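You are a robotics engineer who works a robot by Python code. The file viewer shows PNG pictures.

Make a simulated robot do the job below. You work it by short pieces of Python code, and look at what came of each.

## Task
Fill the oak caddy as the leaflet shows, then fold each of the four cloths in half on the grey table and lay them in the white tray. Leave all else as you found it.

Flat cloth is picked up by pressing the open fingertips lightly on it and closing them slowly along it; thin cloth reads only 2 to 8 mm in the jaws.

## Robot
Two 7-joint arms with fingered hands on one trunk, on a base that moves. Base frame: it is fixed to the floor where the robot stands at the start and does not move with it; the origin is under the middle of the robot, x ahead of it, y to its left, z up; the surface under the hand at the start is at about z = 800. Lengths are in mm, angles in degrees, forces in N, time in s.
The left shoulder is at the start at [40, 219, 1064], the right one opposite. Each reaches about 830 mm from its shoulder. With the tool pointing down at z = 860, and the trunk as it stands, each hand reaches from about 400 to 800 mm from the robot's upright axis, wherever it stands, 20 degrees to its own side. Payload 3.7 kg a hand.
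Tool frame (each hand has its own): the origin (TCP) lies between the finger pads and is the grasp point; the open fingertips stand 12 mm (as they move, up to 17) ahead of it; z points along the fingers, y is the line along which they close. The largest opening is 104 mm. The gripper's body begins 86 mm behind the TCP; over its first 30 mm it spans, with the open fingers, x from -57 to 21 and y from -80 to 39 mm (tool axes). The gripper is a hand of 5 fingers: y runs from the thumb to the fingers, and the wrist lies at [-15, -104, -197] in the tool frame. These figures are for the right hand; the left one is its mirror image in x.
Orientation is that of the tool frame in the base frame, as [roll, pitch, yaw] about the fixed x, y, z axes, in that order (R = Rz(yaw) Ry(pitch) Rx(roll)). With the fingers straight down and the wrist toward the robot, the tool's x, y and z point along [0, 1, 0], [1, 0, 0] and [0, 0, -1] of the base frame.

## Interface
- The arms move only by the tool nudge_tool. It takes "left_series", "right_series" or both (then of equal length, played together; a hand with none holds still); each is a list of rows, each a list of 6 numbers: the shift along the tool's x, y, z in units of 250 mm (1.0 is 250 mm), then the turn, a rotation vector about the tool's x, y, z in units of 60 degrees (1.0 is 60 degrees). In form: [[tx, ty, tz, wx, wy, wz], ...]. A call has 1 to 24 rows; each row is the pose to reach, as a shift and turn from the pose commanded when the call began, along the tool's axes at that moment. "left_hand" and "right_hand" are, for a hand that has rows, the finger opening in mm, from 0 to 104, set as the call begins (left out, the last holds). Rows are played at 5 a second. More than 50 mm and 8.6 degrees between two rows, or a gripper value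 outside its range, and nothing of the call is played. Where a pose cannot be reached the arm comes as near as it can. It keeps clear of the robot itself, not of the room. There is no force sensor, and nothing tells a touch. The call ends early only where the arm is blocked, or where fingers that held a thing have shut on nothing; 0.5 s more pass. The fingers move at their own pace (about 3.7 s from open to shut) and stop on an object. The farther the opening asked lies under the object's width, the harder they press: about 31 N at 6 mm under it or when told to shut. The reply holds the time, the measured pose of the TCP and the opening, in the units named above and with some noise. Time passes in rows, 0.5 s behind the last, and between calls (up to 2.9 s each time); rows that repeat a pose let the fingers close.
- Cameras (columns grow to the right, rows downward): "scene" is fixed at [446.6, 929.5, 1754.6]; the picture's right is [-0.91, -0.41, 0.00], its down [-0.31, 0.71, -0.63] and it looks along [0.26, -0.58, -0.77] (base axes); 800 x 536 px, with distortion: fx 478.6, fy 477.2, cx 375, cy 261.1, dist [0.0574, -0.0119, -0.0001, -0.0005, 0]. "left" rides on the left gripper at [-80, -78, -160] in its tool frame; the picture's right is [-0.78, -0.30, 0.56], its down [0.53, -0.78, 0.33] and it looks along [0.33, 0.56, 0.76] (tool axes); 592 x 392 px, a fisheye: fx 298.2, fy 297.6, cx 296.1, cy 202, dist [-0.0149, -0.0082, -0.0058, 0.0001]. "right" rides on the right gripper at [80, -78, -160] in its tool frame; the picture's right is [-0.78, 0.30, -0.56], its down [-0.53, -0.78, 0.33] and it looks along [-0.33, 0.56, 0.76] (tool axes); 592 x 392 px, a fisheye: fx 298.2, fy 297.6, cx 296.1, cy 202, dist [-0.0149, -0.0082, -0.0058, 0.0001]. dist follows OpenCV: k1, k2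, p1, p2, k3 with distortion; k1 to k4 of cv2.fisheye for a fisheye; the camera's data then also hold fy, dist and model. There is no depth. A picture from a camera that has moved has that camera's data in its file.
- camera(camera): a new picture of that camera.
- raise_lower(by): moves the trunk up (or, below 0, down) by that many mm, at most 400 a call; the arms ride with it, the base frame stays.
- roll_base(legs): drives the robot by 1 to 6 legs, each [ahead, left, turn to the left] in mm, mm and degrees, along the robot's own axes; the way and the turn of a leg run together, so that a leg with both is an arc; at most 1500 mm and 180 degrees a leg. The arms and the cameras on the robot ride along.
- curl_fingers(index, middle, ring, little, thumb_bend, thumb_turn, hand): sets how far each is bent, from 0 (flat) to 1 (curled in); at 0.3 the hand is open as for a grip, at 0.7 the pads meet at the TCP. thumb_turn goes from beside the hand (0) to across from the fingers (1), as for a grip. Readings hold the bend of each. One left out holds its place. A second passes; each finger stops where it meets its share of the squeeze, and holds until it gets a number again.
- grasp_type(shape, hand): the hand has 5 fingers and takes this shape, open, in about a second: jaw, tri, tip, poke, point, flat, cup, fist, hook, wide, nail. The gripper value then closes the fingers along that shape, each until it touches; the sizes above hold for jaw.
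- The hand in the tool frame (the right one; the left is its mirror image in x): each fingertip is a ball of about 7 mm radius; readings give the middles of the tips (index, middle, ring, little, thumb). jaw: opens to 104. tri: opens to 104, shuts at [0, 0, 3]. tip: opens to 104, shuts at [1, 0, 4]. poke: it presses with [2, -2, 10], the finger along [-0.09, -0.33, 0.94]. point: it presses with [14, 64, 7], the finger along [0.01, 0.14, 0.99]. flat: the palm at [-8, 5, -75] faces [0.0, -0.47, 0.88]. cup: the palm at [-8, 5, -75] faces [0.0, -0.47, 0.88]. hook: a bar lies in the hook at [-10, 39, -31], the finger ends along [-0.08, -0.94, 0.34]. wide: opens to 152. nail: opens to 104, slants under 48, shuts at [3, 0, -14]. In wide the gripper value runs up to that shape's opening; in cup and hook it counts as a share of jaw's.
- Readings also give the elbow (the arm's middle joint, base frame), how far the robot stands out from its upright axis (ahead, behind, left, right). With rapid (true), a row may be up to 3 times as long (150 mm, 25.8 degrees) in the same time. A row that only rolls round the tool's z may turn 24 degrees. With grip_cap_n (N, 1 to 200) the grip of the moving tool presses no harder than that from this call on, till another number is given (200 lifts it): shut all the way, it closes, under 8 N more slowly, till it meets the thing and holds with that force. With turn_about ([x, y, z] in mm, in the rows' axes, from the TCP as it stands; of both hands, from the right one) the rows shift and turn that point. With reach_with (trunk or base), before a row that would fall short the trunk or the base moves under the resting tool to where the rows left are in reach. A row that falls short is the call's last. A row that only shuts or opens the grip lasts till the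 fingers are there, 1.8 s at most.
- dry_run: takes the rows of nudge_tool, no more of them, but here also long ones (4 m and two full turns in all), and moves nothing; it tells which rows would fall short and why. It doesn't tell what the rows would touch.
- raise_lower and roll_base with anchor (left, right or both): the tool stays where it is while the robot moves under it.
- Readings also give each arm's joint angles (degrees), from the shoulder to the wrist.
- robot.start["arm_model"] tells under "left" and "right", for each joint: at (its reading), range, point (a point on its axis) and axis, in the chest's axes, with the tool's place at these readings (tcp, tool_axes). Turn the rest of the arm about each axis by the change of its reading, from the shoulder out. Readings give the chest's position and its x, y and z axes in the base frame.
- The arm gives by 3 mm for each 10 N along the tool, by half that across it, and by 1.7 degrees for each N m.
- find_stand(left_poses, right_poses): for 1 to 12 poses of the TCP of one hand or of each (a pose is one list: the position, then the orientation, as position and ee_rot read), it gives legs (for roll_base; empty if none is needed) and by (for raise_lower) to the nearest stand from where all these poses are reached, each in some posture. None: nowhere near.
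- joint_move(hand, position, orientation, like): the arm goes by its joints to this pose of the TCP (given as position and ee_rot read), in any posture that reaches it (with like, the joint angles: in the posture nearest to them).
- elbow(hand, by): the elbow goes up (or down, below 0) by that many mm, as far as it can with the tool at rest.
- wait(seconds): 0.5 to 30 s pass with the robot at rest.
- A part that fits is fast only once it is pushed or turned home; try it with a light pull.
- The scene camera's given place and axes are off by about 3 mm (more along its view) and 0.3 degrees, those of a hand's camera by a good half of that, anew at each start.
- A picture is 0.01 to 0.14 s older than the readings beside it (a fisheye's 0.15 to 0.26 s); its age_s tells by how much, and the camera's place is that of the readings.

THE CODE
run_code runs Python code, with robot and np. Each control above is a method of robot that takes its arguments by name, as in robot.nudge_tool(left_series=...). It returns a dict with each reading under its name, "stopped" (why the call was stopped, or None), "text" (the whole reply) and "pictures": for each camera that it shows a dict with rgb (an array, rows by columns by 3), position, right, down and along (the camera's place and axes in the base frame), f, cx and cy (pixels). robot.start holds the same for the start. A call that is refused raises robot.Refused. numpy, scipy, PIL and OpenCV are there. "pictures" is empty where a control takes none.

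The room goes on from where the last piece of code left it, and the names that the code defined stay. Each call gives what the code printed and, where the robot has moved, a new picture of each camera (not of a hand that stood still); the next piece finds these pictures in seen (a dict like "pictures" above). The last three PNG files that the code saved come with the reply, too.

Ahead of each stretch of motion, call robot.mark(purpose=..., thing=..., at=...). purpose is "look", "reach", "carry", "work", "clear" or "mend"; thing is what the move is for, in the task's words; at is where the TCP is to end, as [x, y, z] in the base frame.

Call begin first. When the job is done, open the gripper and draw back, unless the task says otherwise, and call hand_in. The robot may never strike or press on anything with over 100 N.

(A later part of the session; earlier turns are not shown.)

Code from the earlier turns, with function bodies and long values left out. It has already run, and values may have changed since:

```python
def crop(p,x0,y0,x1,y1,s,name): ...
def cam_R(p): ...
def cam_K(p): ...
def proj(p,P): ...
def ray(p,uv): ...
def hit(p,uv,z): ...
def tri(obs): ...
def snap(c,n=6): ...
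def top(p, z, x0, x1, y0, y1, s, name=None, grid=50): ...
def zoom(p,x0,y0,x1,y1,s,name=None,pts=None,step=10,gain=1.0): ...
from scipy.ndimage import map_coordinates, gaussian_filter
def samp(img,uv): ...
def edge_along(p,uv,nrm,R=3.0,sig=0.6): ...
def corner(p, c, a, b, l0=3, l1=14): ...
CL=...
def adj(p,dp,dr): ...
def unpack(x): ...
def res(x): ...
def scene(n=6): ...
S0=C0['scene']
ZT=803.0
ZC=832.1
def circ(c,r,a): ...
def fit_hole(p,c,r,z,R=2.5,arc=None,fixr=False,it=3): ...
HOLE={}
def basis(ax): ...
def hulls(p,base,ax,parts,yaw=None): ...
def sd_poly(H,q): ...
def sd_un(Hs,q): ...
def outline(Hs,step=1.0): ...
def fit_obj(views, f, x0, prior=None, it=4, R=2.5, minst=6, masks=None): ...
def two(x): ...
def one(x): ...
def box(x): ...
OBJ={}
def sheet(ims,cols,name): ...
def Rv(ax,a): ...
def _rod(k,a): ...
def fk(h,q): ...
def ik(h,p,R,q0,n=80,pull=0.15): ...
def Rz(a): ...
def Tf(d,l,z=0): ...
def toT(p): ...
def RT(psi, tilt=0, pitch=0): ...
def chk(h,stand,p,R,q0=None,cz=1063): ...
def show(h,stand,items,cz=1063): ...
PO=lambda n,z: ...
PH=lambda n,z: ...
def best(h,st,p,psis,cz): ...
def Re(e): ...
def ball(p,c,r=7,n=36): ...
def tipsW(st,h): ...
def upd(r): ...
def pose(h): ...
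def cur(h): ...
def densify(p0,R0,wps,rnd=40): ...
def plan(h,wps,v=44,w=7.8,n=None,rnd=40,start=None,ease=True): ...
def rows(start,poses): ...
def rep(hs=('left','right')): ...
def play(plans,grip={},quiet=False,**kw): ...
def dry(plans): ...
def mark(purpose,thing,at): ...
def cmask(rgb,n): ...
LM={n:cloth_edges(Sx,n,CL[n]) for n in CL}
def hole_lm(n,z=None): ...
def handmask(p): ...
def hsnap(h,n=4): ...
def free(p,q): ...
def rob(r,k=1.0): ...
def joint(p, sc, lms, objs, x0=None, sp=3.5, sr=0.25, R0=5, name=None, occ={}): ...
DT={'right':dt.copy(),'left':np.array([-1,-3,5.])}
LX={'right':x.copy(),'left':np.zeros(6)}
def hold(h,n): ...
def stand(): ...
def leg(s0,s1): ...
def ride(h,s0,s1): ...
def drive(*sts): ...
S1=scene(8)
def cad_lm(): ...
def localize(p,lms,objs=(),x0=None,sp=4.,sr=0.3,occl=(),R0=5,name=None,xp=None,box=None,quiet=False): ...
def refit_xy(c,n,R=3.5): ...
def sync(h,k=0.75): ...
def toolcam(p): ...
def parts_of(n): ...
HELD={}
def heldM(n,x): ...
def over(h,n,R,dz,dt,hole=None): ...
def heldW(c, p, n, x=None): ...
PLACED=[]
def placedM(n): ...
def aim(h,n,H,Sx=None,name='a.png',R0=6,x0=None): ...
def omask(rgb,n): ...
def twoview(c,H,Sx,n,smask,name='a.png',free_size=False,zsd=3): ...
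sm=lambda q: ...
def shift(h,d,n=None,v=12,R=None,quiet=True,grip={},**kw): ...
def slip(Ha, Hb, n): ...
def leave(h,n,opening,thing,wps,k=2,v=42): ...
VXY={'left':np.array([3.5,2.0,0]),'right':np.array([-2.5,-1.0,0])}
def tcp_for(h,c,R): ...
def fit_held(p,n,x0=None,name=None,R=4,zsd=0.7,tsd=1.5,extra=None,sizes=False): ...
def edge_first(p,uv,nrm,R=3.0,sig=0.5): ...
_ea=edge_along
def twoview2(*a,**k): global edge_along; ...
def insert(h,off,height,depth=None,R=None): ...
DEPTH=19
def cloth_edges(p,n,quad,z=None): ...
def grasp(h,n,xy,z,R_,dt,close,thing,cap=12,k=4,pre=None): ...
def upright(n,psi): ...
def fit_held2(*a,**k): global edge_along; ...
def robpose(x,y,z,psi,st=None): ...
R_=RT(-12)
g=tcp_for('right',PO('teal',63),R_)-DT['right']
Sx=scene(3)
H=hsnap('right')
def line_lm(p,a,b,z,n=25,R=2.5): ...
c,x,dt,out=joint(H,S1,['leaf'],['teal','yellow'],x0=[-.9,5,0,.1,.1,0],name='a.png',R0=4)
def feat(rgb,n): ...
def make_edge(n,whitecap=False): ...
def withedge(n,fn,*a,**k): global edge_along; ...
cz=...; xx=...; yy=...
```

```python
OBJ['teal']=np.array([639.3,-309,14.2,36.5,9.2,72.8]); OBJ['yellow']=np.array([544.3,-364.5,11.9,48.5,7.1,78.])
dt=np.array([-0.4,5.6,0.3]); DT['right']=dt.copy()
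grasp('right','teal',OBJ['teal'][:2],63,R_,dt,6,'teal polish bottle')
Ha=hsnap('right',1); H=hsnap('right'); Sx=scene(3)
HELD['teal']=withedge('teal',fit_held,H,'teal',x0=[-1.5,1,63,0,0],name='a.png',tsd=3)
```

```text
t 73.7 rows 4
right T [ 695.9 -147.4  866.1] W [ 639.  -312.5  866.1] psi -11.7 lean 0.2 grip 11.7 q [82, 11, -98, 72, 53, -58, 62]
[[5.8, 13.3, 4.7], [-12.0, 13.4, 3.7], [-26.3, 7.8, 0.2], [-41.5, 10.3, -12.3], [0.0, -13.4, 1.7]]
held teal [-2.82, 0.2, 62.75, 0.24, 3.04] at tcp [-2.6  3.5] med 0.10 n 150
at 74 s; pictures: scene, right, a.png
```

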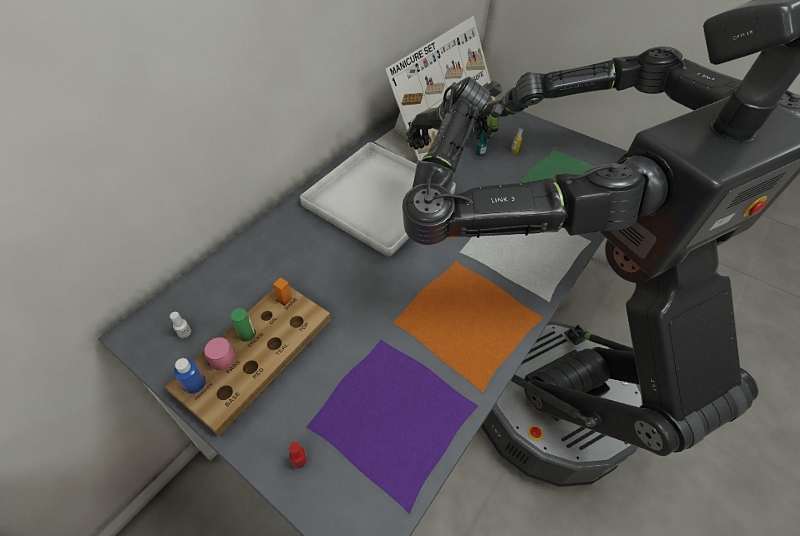

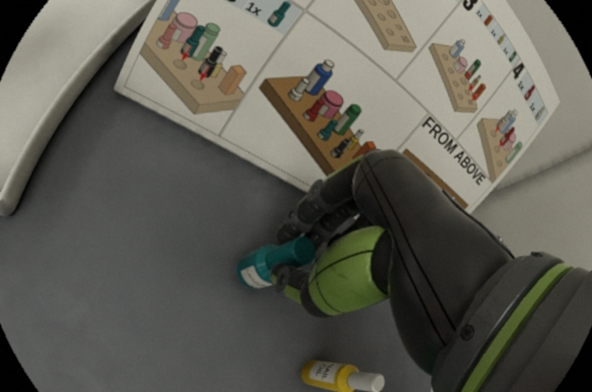

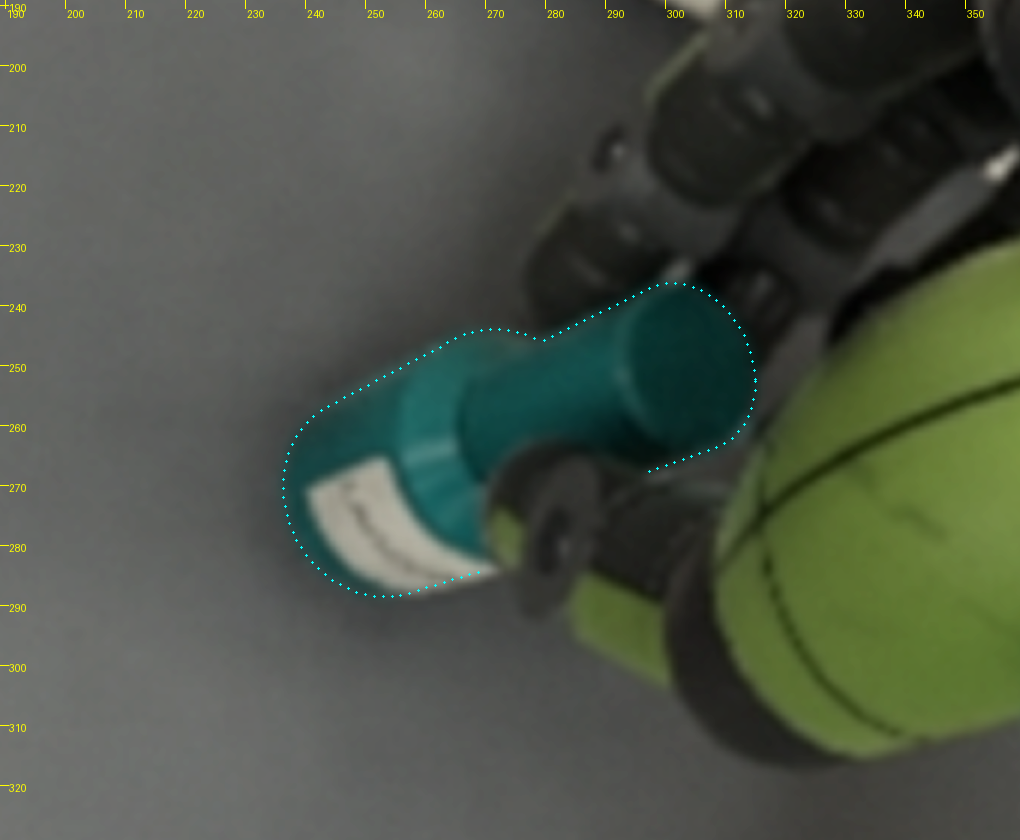

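```python
Hteal=H; sync('right')
p0,R0=cur('right'); q,Rq=robpose(560,-380,985,-20)
plR=plan('right',[(p0+[0,0,112],R0,35),(q,Rq)],v=44)
VXY['left']=np.array([3.0,4.5,0]); DT['left']=np.array([-2,3,7.]); R_=RT(-50)
g=tcp_for('left',PO('yellow',67.5),R_)-DT['left']; hv=g+[0,0,36]
plL=hold('left',3)+plan('left',[(hv+[0,0,60],R_,45),(hv,R_)],v=42)
n=max(len(plL),len(plR)); ex=lambda v:v+[v[-1]]*(n-len(v))
def skel(h,p,R):
    s=1 if h=='right' else -1
    return p+np.array([[0,0,0],[0,45,-40],[80*s,-78,-160],[-15*s,-104,-197],[-15*s,-40,-110],[0,0,60]])@R.T
print([int(np.linalg.norm(skel('left',*a)[:,None]-skel('right',*b)[None],axis=2).min()) for a,b in zip(ex(plL),ex(plR))])
dry({'left':ex(plL),'right':ex(plR)})
```

```text
[188, 166, 160, 174, 174, 174, 176, 179, 182, 186, 191, 191, 177, 184, 189]
every row is in reach
left fingertips at the last pose, as now bent (base frame): [[547.0, -393.0, 896.0], [562.0, -385.0, 896.0], [577.0, -379.0, 900.0], [592.0, -374.0, 912.0], [528.0, -341.0, 897.0]]
right fingertips at the last pose, as now bent (base frame): [[361.0, -605.0, 980.0], [345.0, -614.0, 980.0], [330.0, -617.0, 984.0], [318.0, -627.0, 996.0], [342.0, -586.0, 982.0]]
at 74 s; pictures: scene
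```

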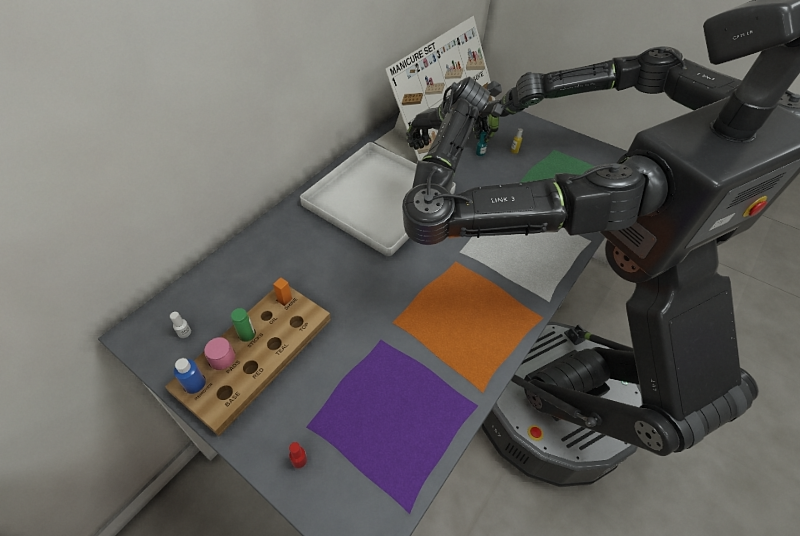

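```python
mark('reach','yellow oil bottle',g)
play({'left':plL,'right':plR},{'left':36}); sync('left')
Ha=hsnap('left',1); Sx=scene(3); H=hsnap('left'); HR=hsnap('right',2); slip(Hteal,HR,'teal')
c,x,dt=withedge('yellow',localize,H,[],['yellow'],x0=[-2,3,7,-.2,0,.4],xp=[-2,3,7,-.2,0,.4],R0=7,sp=4,sr=.2)
c,x,dt=localize(H,['leaf','green','white'],['yellow'],x0=x,xp=[-2,3,7,-.2,0,.4],R0=3,name='a.png',sp=4,sr=.25)
xy=withedge('yellow',refit_xy,c,'yellow')
print(withedge('yellow',fit_obj,[c],two,OBJ['yellow'],masks=[lambda q:free(H,q)])[0])
```

```text
t 77.9 rows 15
left T [ 613.9 -222.4  899.7] W [ 541.2 -365.2  899.7] psi -49.8 lean 0.2 grip 37.2 q [72, 8, -77, 79, 45, -69, 46]
right T [ 484.1 -493.   984.1] W [ 349.4 -596.1  984.1] psi -44.5 lean 0.2 grip 11.4 q [94, 65, -93, 98, 61, -69, 59]
slip px [-1.2  0.4] score 0.75
Traceback (most recent call last):
  File "code55", line 22, in withedge
    try: return fn(*a,**k)
                ~~^^^^^^^^
  File "code27", line 18, in localize
    e,st,_=edge_along(p,uv[ok],nn[ok],R=Rr); good=st>8; Wk,ek,nk,wk=W[ok][good],e[good],nn[ok][good],wt[ok][good]
           ~~~~~~~~~~^^^^^^^^^^^^^^^^^^^^^^
  File "code55", line 10, in ef
    pr=sm(F); g=pr[:,:-8]-pr[:,8:]
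  File "code55", line 9, in <lambda>
    sm=lambda I:map_coordinates(I,[q[:,1],q[:,0]],order=1,mode='nearest').reshape(len(uv),-1)
                ~~~~~~~~~~~~~~~~~~~~~~~~~~~~~~~~~~~~~~~~~~~~~~~~~~~~~~~~~~~~~~~~~^^^^^^^^^^^^
ValueError: cannot reshape array of size 0 into shape (0,newaxis)
at 78 s; pictures: scene, right, left
```

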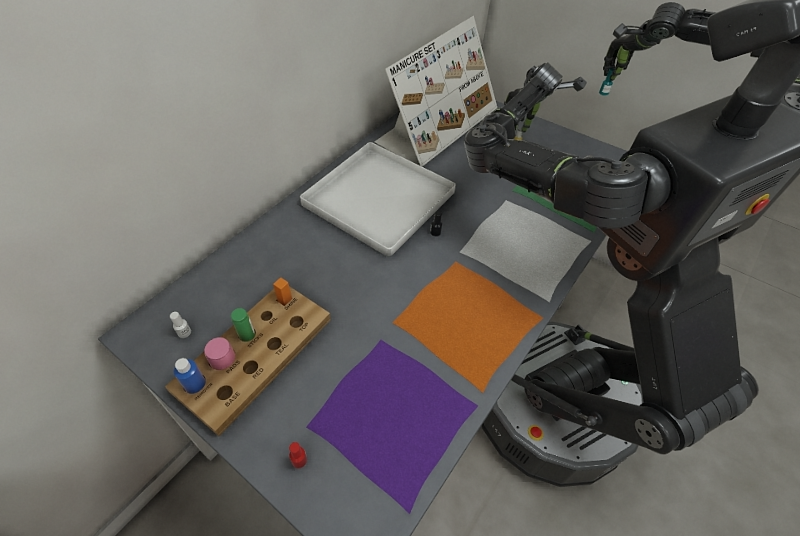

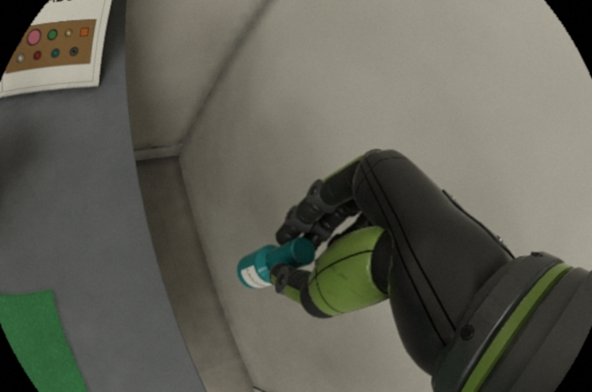

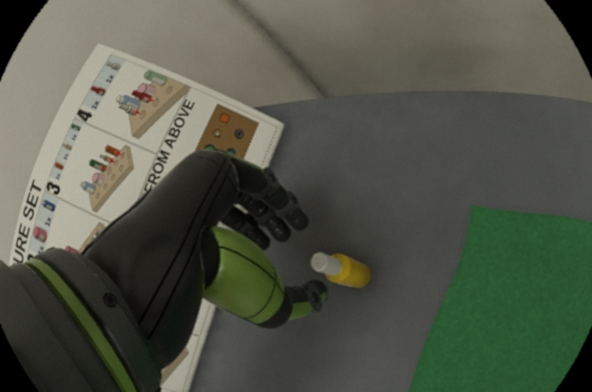

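```python
def cloth_edges2(p,n,quad,z=None,skip=()):
    z=ZT+0.5 if z is None else z; Q=np.array([[x,y,z] for x,y in quad]); c=Q.mean(0); W=[];T=[]
    for i in range(4):
        if i in skip: continue
        a,b=Q[i],Q[(i+1)%4]; s=np.linspace(.06,.94,40); P=a+s[:,None]*(b-a); uv=proj(p,P); t=proj(p,P+(b-a)*.002)-uv; t/=np.linalg.norm(t,axis=1)[:,None]; nn=np.c_[t[:,1],-t[:,0]]
        e,st,o=edge_along(p,uv,nn,R=4); w=hit(p,e,z); tt=np.gradient(gaussian_filter(w,(2,0),mode='nearest'),axis=0); W+=list(w); T+=list(tt/np.linalg.norm(tt,axis=1)[:,None])
    return np.array(W),np.array(T)
for n in('green','white'): LM[n]=cloth_edges2(S1,n,CL[n])
c,x,dt=localize(H,['leaf','green'],['yellow'],x0=[1,1,7,-.2,0,.4],xp=[-1,2,7,-.2,0,.4],R0=6,name='a.png',sp=4,sr=.25)
xy=withedge('yellow',refit_xy,c,'yellow')
print(withedge('yellow',fit_obj,[c],two,OBJ['yellow'],masks=[lambda q:free(H,q)])[0])
```

```text
loc [0.16, 2.31, 6.64, -0.21, 0.06, 0.4] n 58 med 0.28 px tcp true-told [0.2 2.5 6.7]
yellow xy [ 544.7 -364.7] was [ 544.3 -364.5] med 0.20 155
[ 544.7 -364.7   11.7   48.6    7.1   76.6]
at 78 s; pictures: a.png
```

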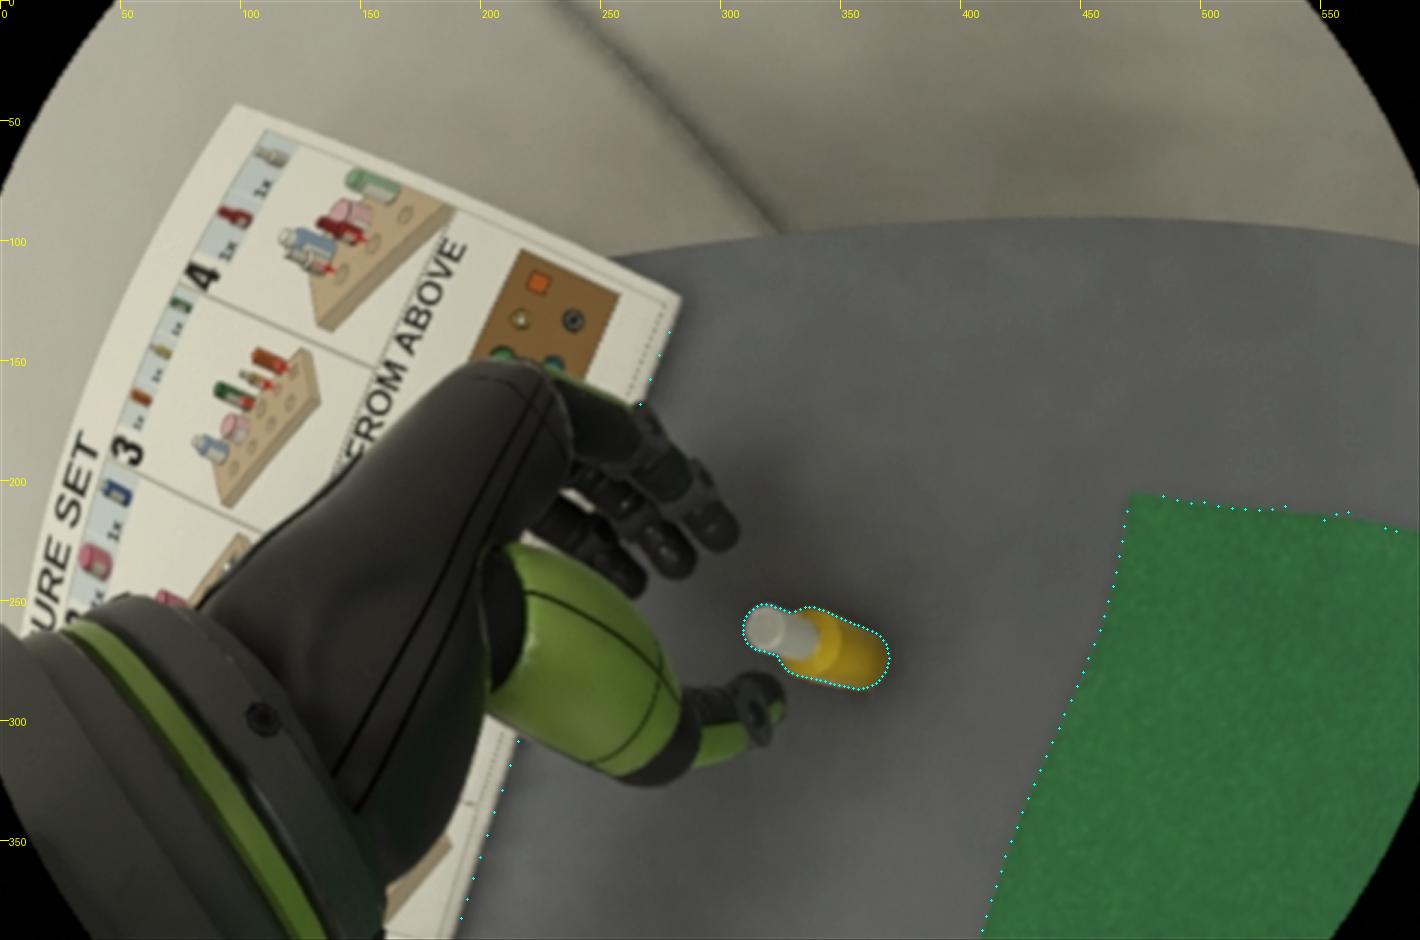

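```python
OBJ['yellow'][2:]=[11.8,48.6,7.1,77.2]
grasp('left','yellow',xy,67.5,R_,dt,1,'yellow oil bottle',cap=10)
Ha=hsnap('left',1); H=hsnap('left'); Sx=scene(2)
HELD['yellow']=withedge('yellow',fit_held,H,'yellow',x0=[3,4.5,67.5,0,0],name='a.png',tsd=3)
```

```text
t 81.3 rows 4
left T [ 612.2 -222.3  863.7] W [ 539.6 -364.7  863.7] psi -49.8 lean 0.2 grip 6.9 q [69, 8, -80, 77, 42, -65, 47]
[[-5.2, 8.9, 4.6], [11.2, 6.8, 4.2], [27.2, 2.2, 0.3], [43.6, 3.9, -12.5], [1.0, -13.9, 1.8]]
held yellow [3.4, 1.37, 67.46, 0.46, 0.89] at tcp [3.9 2.4] med 0.03 n 134
at 81 s; pictures: scene, left, a.png
```

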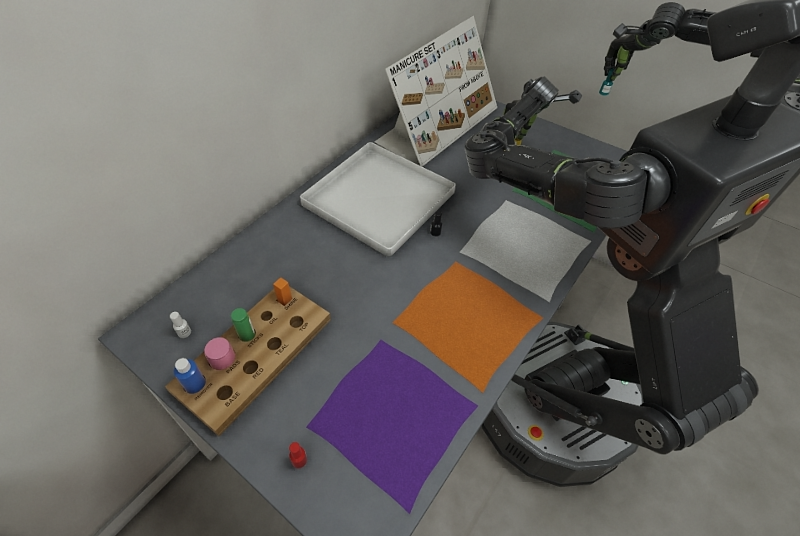

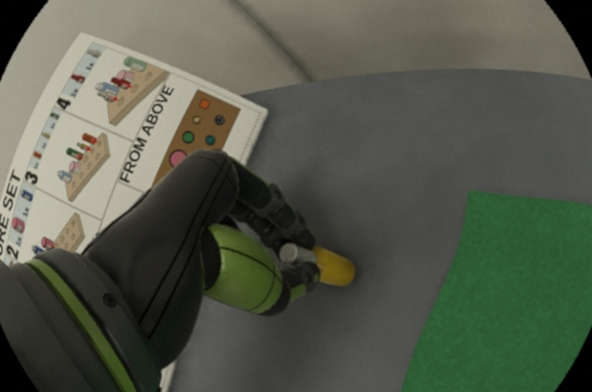

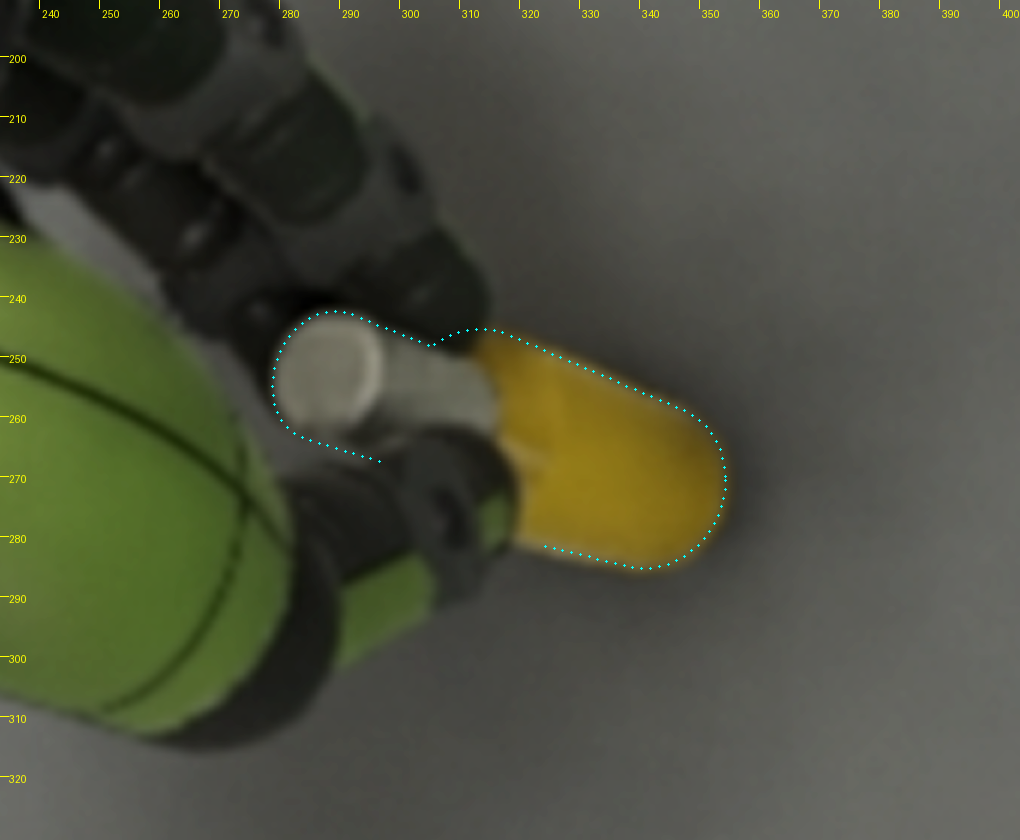

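```python
A_=(130,420,-28); sync('left'); p0,R0=cur('left'); Hg=H
q,Rq=robpose(438,520,990,3)
mark('carry','yellow oil bottle',PH('yellow',10+67.5))
pl=plan('left',[(p0+[0,0,120],R0,50),(q,Rq)],v=44); dry({'left':pl})
play({'left':pl})
Ha=hsnap('left',1); H=hsnap('left'); slip(Hg,H,'yellow')
HELD['yellow']=withedge('yellow',fit_held,H,'yellow',name='b.png',tsd=3)
r=drive(A_)
Ha=hsnap('left',1); H=hsnap('left'); Sx=scene(3)
c,x,dt=localize(H,['caddy']+['h_'+k for k in HOLE if k not in PLACED],[],x0=[0,-3,7,-.3,0,.4],occl=[lambda c:heldW(c,H,'yellow')]+[placedM(k) for k in PLACED],R0=8,name='a.png',sp=6,sr=.5)
```

```text
every row is in reach
left fingertips at the last pose, as now bent (base frame): [[823.0, 171.0, 985.0], [830.0, 186.0, 985.0], [836.0, 201.0, 989.0], [847.0, 213.0, 1001.0], [808.0, 188.0, 987.0]]
t 86.1 rows 18
left T [749.3 374.7 988.8] W [818.  180.9 988.8] psi -21.7 lean 0.1 grip 6.9 q [61, 95, -60, 99, 87, -54, 10]
slip px [ 0.2 -0.3] score 0.91
held yellow [3.16, 1.14, 67.65, 0.63, 1.15] at tcp [3.9 2.5] med 0.04 n 142
t 88.8 stopped None stand [131.6 416.8 -27.9] chest [232.3, 374.1, 1167.8]
left T [765.  675.4 988.7] W [906.5 468.7 988.7] psi -25.2 lean 0.2 grip 6.9 q [61, 95, -60, 99, 87, -54, 9]
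right T [ 448.2 -173.2  985.3] W [ 392.5 -277.2  985.3] psi -48.0 lean 0.1 grip 12.3 q [94, 64, -93, 97, 61, -69, 59]
loc [-3.79, -4.87, 7.61, -0.15, -0.01, 0.26] n 152 med 0.09 px tcp true-told [-3.8 -4.8  7.6]
at 89 s; pictures: scene, right, left, b.png, a.png
```

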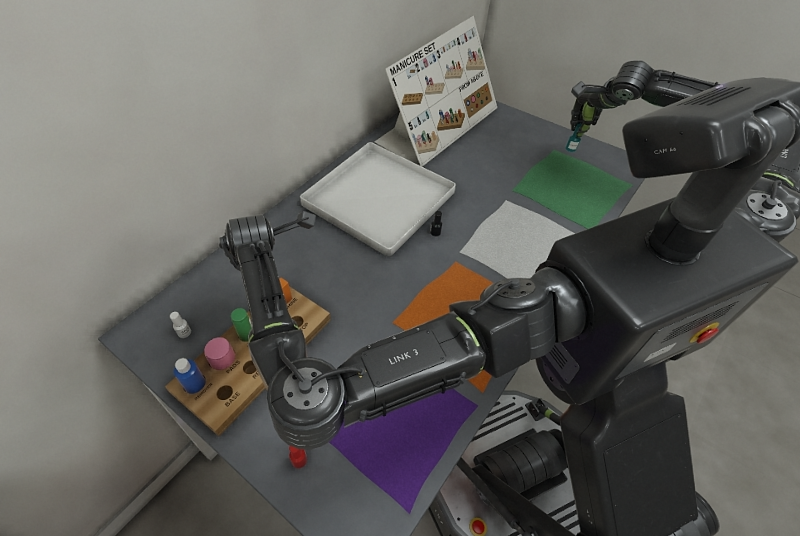

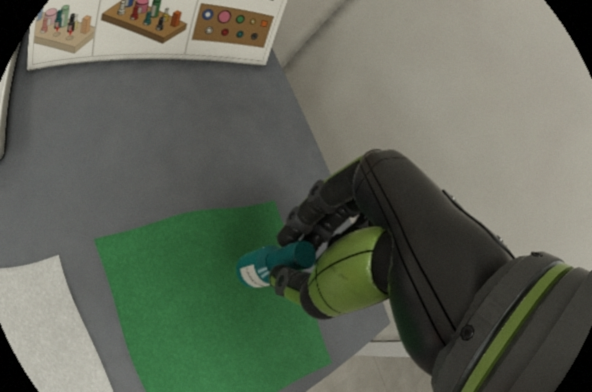

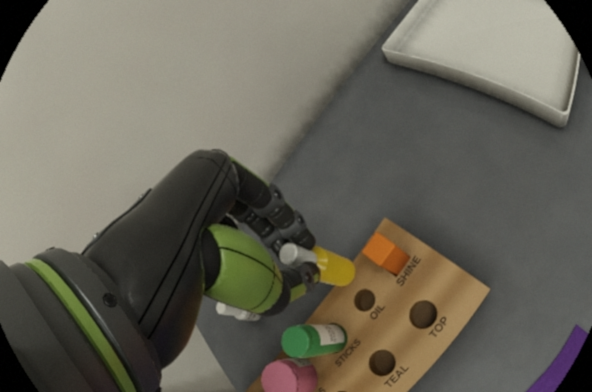

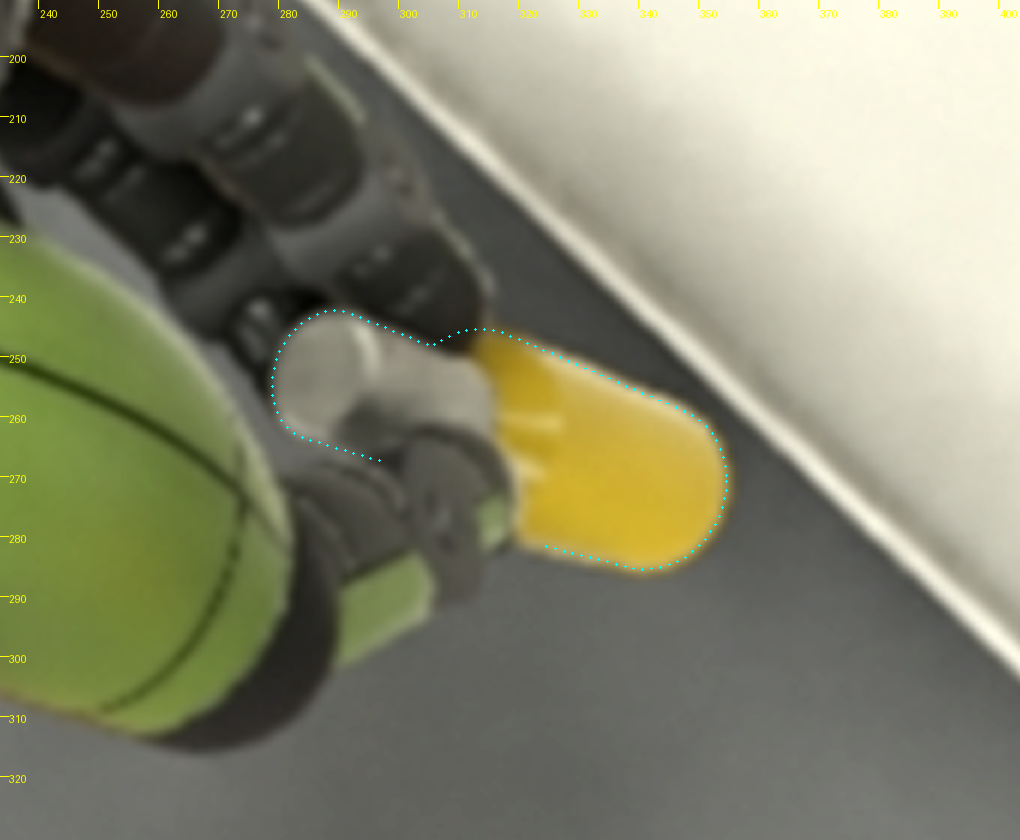

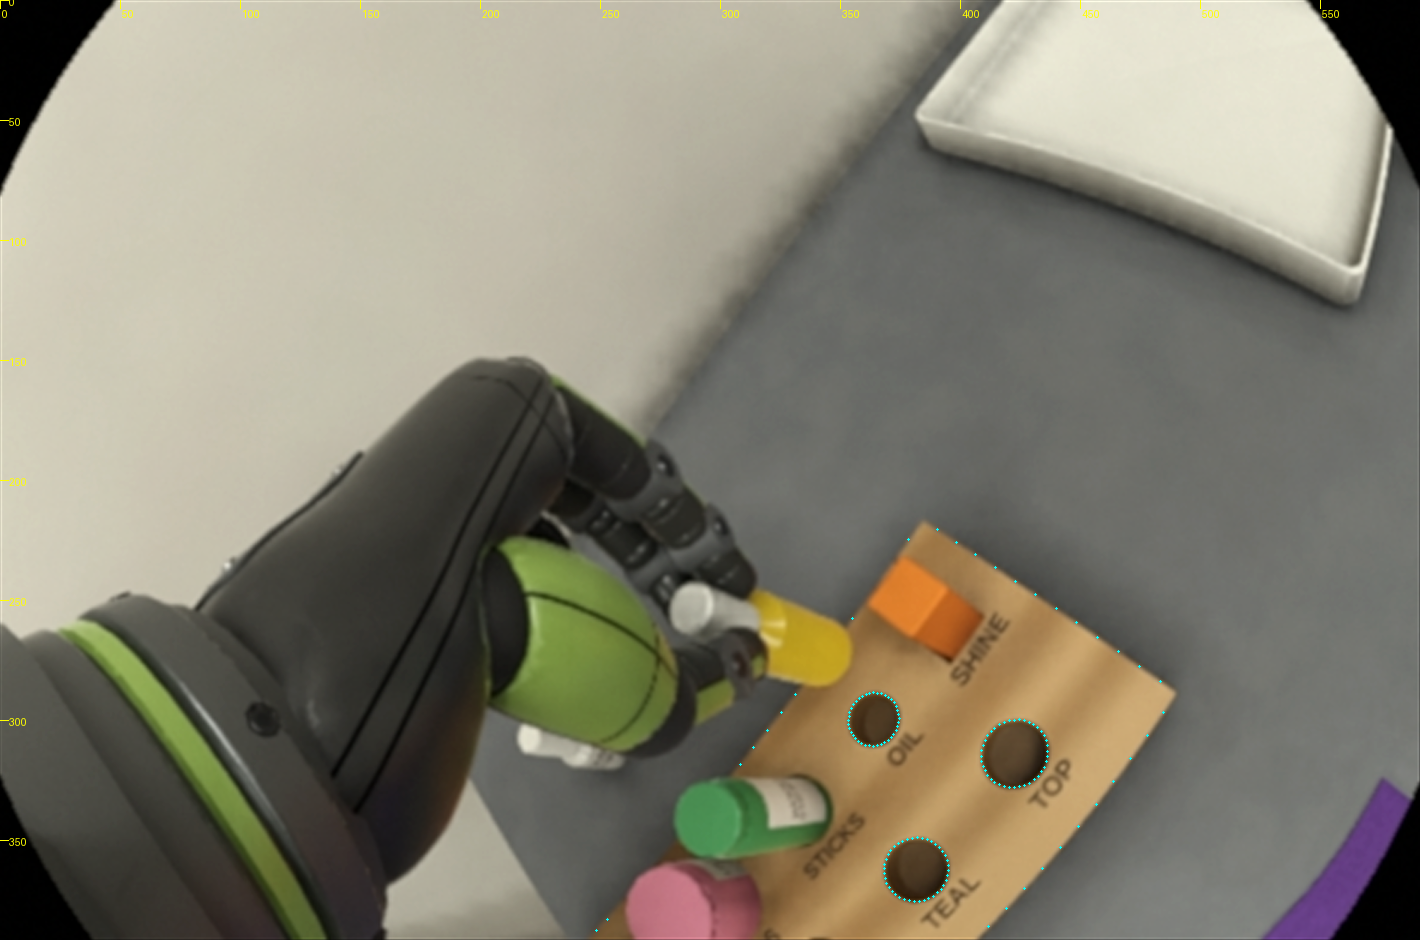

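```python
DT['left']=dt.copy(); LX['left']=x.copy(); Hg=H
R_=upright('yellow',-32); p0,R0=cur('left'); hv=over('left','yellow',R_,6.5,DT['left'])
play({'left':plan('left',[(np.r_[hv[:2],p0[2]-25],R_,14),(hv,R_)],v=30)})
Ha=hsnap('left',1); Sx=scene(3); H=hsnap('left')
hx=withedge('yellow',fit_held,H,'yellow',name='b.png',tsd=3,R=2.5)
c,M,off=aim('left','yellow',H,Sx,R0=4)
```

```text
t 90.2 rows 5
left T [763.9 700.  898.5] W [911.4 492.8 898.5] psi -32.0 lean 1.4 grip 6.9 q [53, 95, -70, 93, 97, -35, -9]
held yellow [3.26, 1.23, 67.92, 0.69, 1.24] at tcp [4.1 2.7] med 0.06 n 144
loc [-2.61, -2.94, 8.47, -0.21, -0.09, 0.3] n 124 med 0.16 px tcp true-told [-2.3 -2.9  8.7]
bottom off hole [1.75, 1.15] height over top 7.4 axis deg [-0.2  0.3] yaw None
at 90 s; pictures: scene, left, b.png, a.png
```

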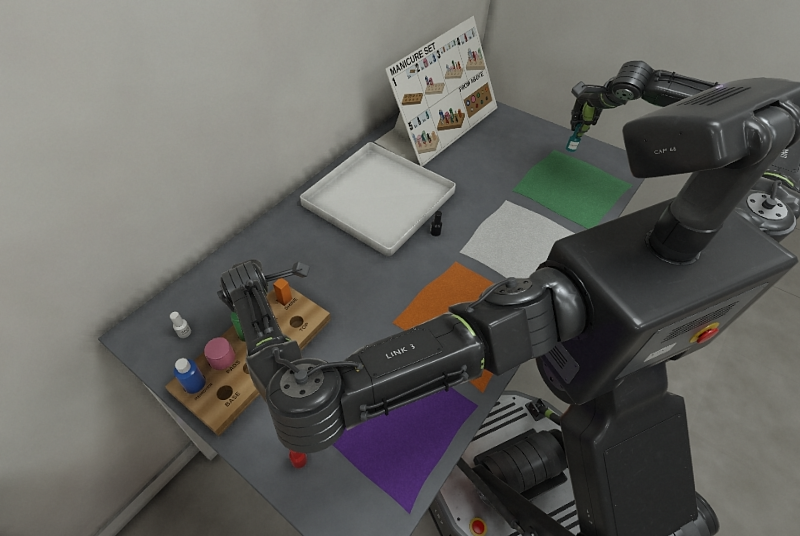

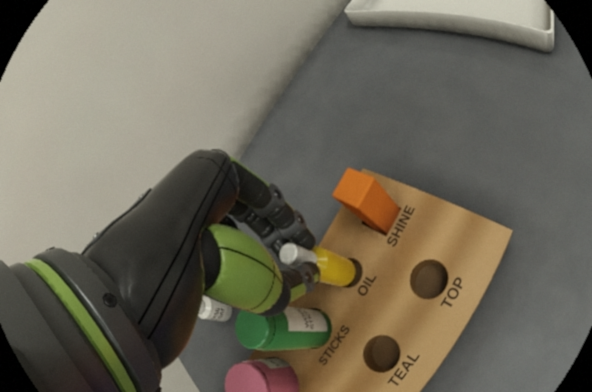

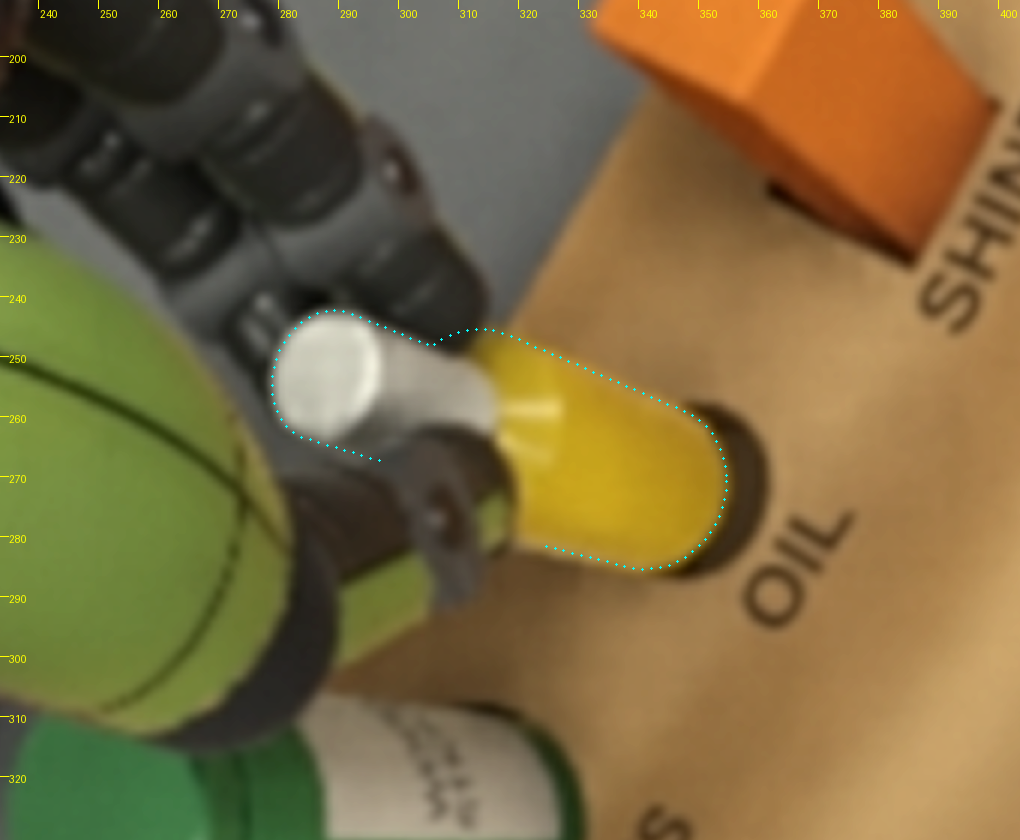

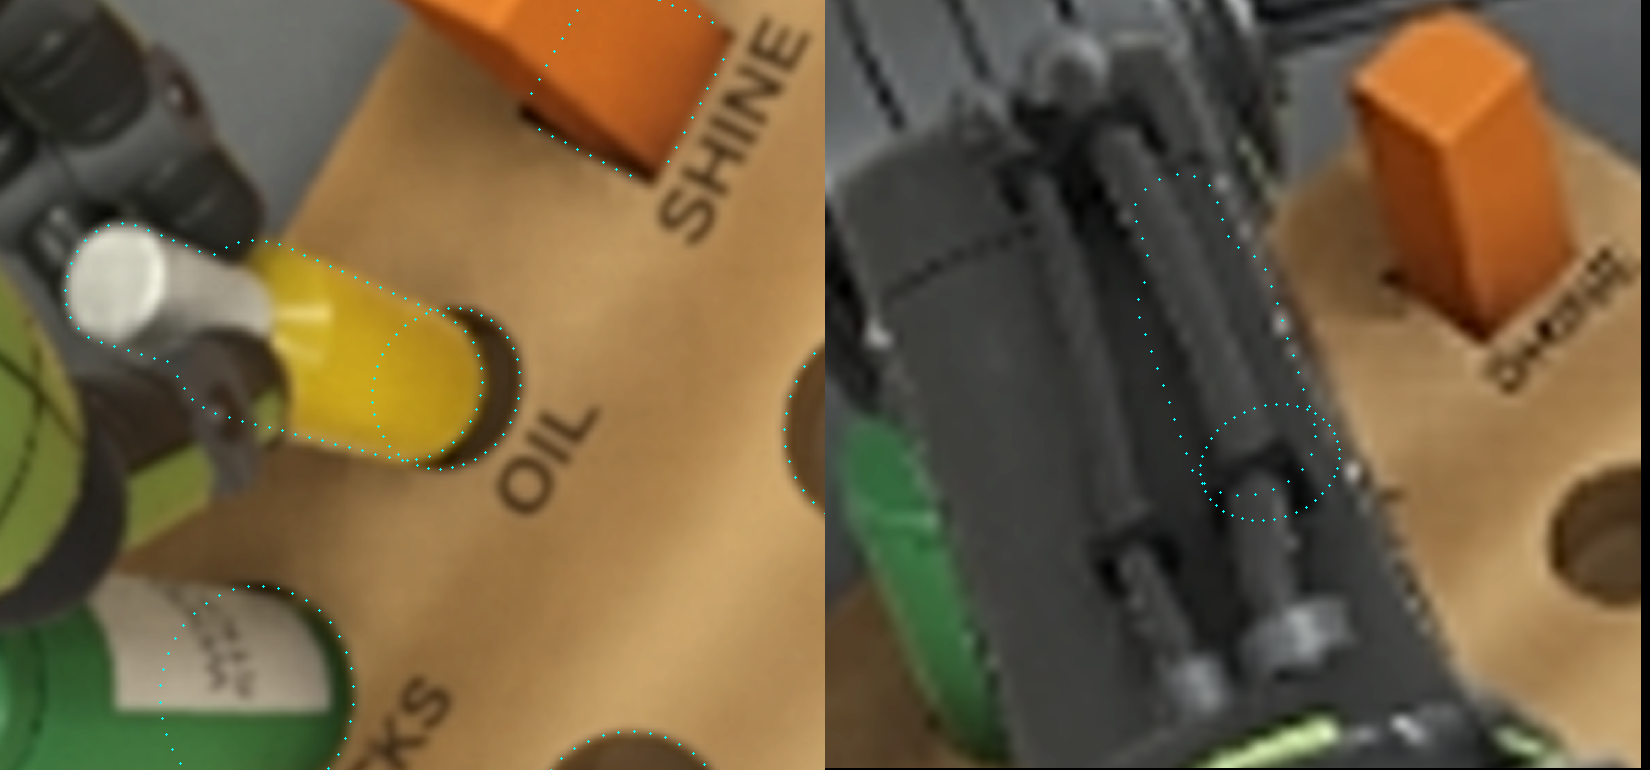

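```python
def settle_in(h,n,off,height,stage=2.5,tol=1.6,depth=None):
    global H,Sx,c,M
    shift(h,[-off[0],-off[1],-(height-stage)],n=2)
    Ha=hsnap(h,1); H=hsnap(h); Hpre=H
    c,M,off=aim(h,n,H,None,R0=3,name='b.png')
    if np.linalg.norm(off)>tol: print('not centred yet'); return off
    ht=M[0][2]-ZC; depth=DEPTH if depth is None else depth
    p,R=cur(h); q=p+np.r_[-off*.8,0]
    play({h:[(q+[0,0,z],R) for z in(-.3*ht,-(ht+1.5),-(ht+7),-(ht+depth-5),-(ht+depth-1),-(ht+depth))]})
    Ha=hsnap(h,1); Sx=scene(3); H=hsnap(h)
    c,M,off=aim(h,n,H,Sx,R0=3); slip(Hpre,H,n); return off
settle_in('left','yellow',off,7.4)
```

```text
loc [-2.18, -3.25, 7.56, -0.12, 0.02, 0.22] n 105 med 0.17 px tcp true-told [-2.2 -3.2  7.5]
bottom off hole [-0.25, -0.47] height over top 1.5 axis deg [-0.1  0.2] yaw None
t 92.6 rows 6
left T [762.1 698.5 872.8] W [909.3 491.8 872.8] psi -32.0 lean 1.4 grip 6.9 q [51, 94, -72, 92, 97, -31, -9]
loc [-1.65, -3.75, 9.52, -0.15, -0.02, 0.28] n 103 med 0.18 px tcp true-told [-1.6 -3.6  9.6]
bottom off hole [0.32, -0.53] height over top -17.5 axis deg [-0.1  0.2] yaw None
slip px [-0.1 -0.2] score 1.00
at 93 s; pictures: scene, left, b.png, a.png
```

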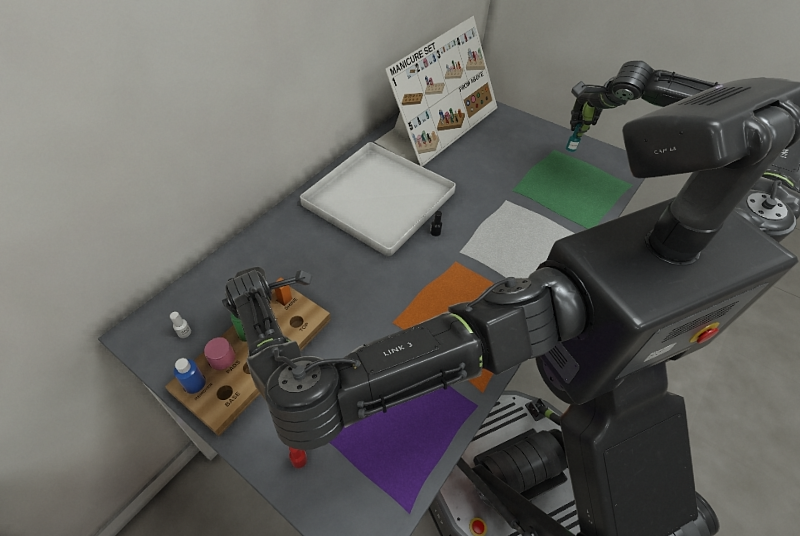

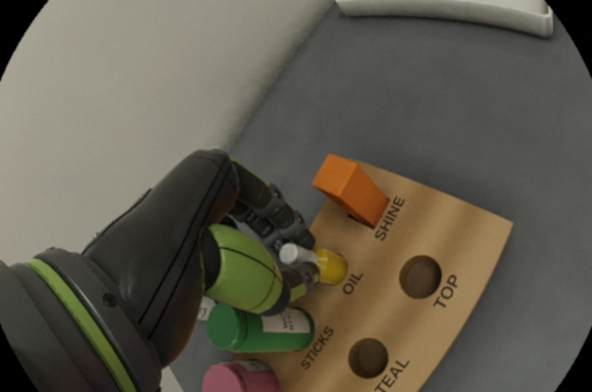

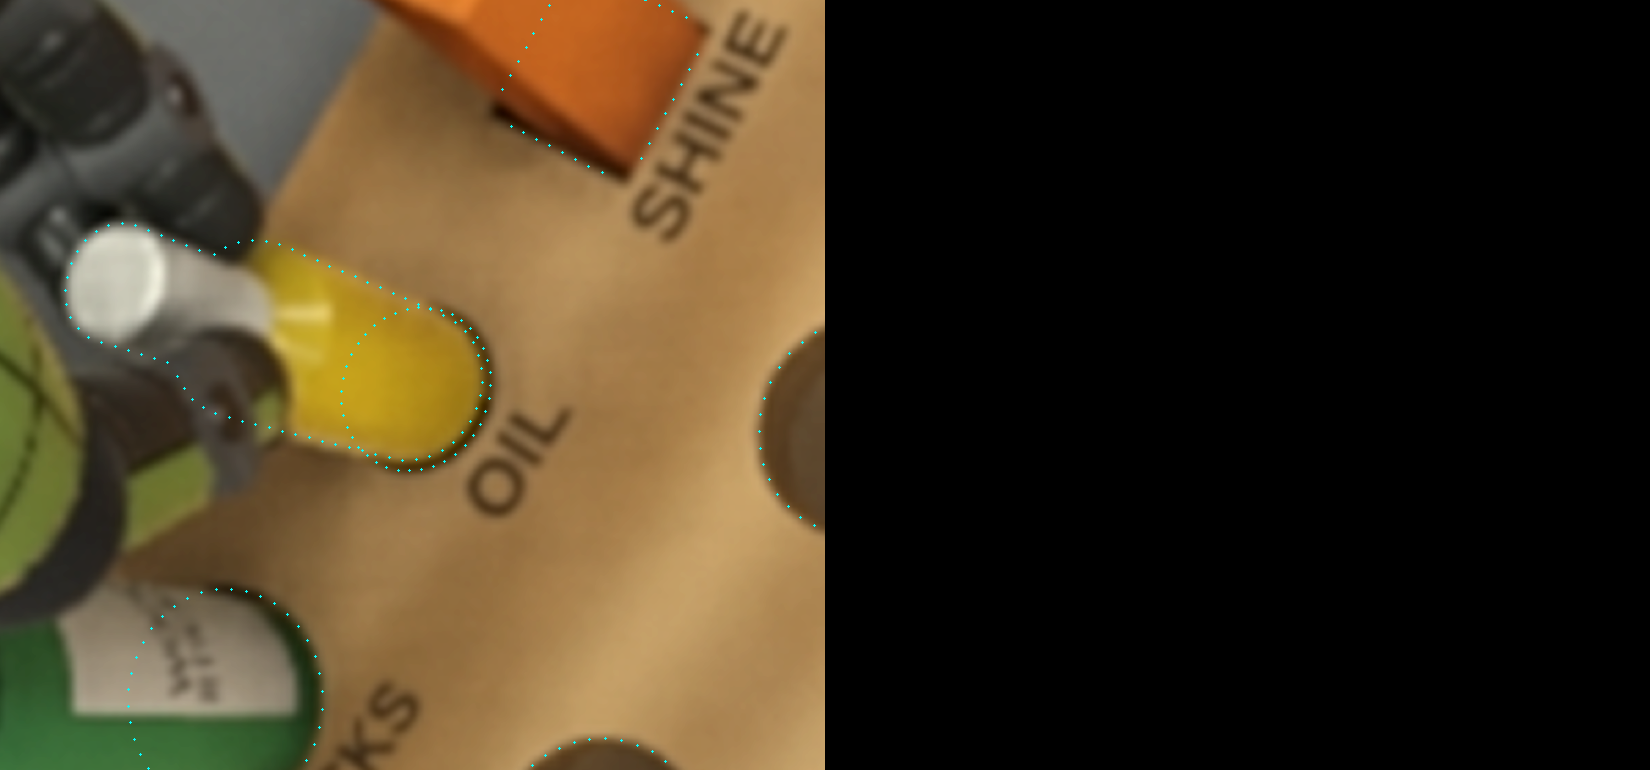

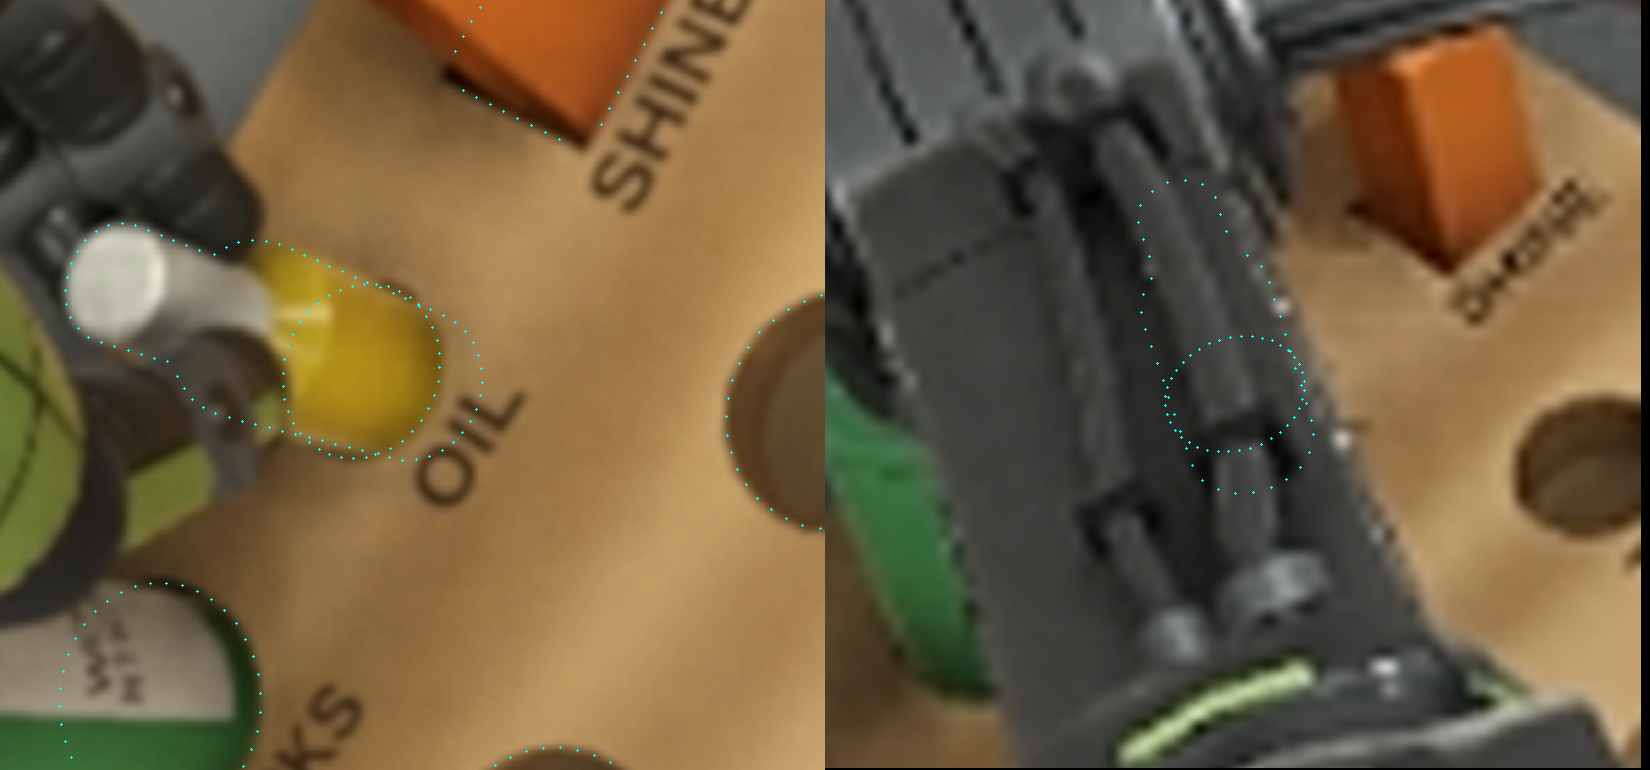

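```python
PLACED.append('yellow'); OBJ['red'][2:]=[14.2,36.5,9.2,72.8]; OBJ['white'][2:]=[14.2,36.5,9.2,72.8]; OBJ['black'][2:]=[14.2,36.5,9.2,72.8]
VXY['left']=np.array([3.7,2.7,0]); DT['left']=np.array([-1,-5,8.])
p0,R0=cur('left')
for psi in(20,35,50):
    R_=RT(psi); g=tcp_for('left',PO('red',63),R_)-DT['left']; hv=g+[0,0,34]
    pl=plan('left',[(p0+[0,0,78],R0,22),(hv+[0,0,50],R_,35),(hv,R_,5),(g,R_)],v=42); print(psi,len(pl)); dry({'left':pl})
```

```text
20 13
every row is in reach
left fingertips at the last pose, as now bent (base frame): [[703.0, 724.0, 854.0], [699.0, 739.0, 854.0], [693.0, 755.0, 858.0], [693.0, 771.0, 870.0], [681.0, 726.0, 856.0]]
35 14
every row is in reach
left fingertips at the last pose, as now bent (base frame): [[705.0, 726.0, 854.0], [697.0, 740.0, 854.0], [687.0, 753.0, 858.0], [683.0, 769.0, 870.0], [682.0, 723.0, 856.0]]
50 16
every row is in reach
left fingertips at the last pose, as now bent (base frame): [[706.0, 728.0, 854.0], [695.0, 740.0, 854.0], [682.0, 750.0, 858.0], [674.0, 764.0, 870.0], [685.0, 720.0, 856.0]]
at 93 s; pictures: scene
```

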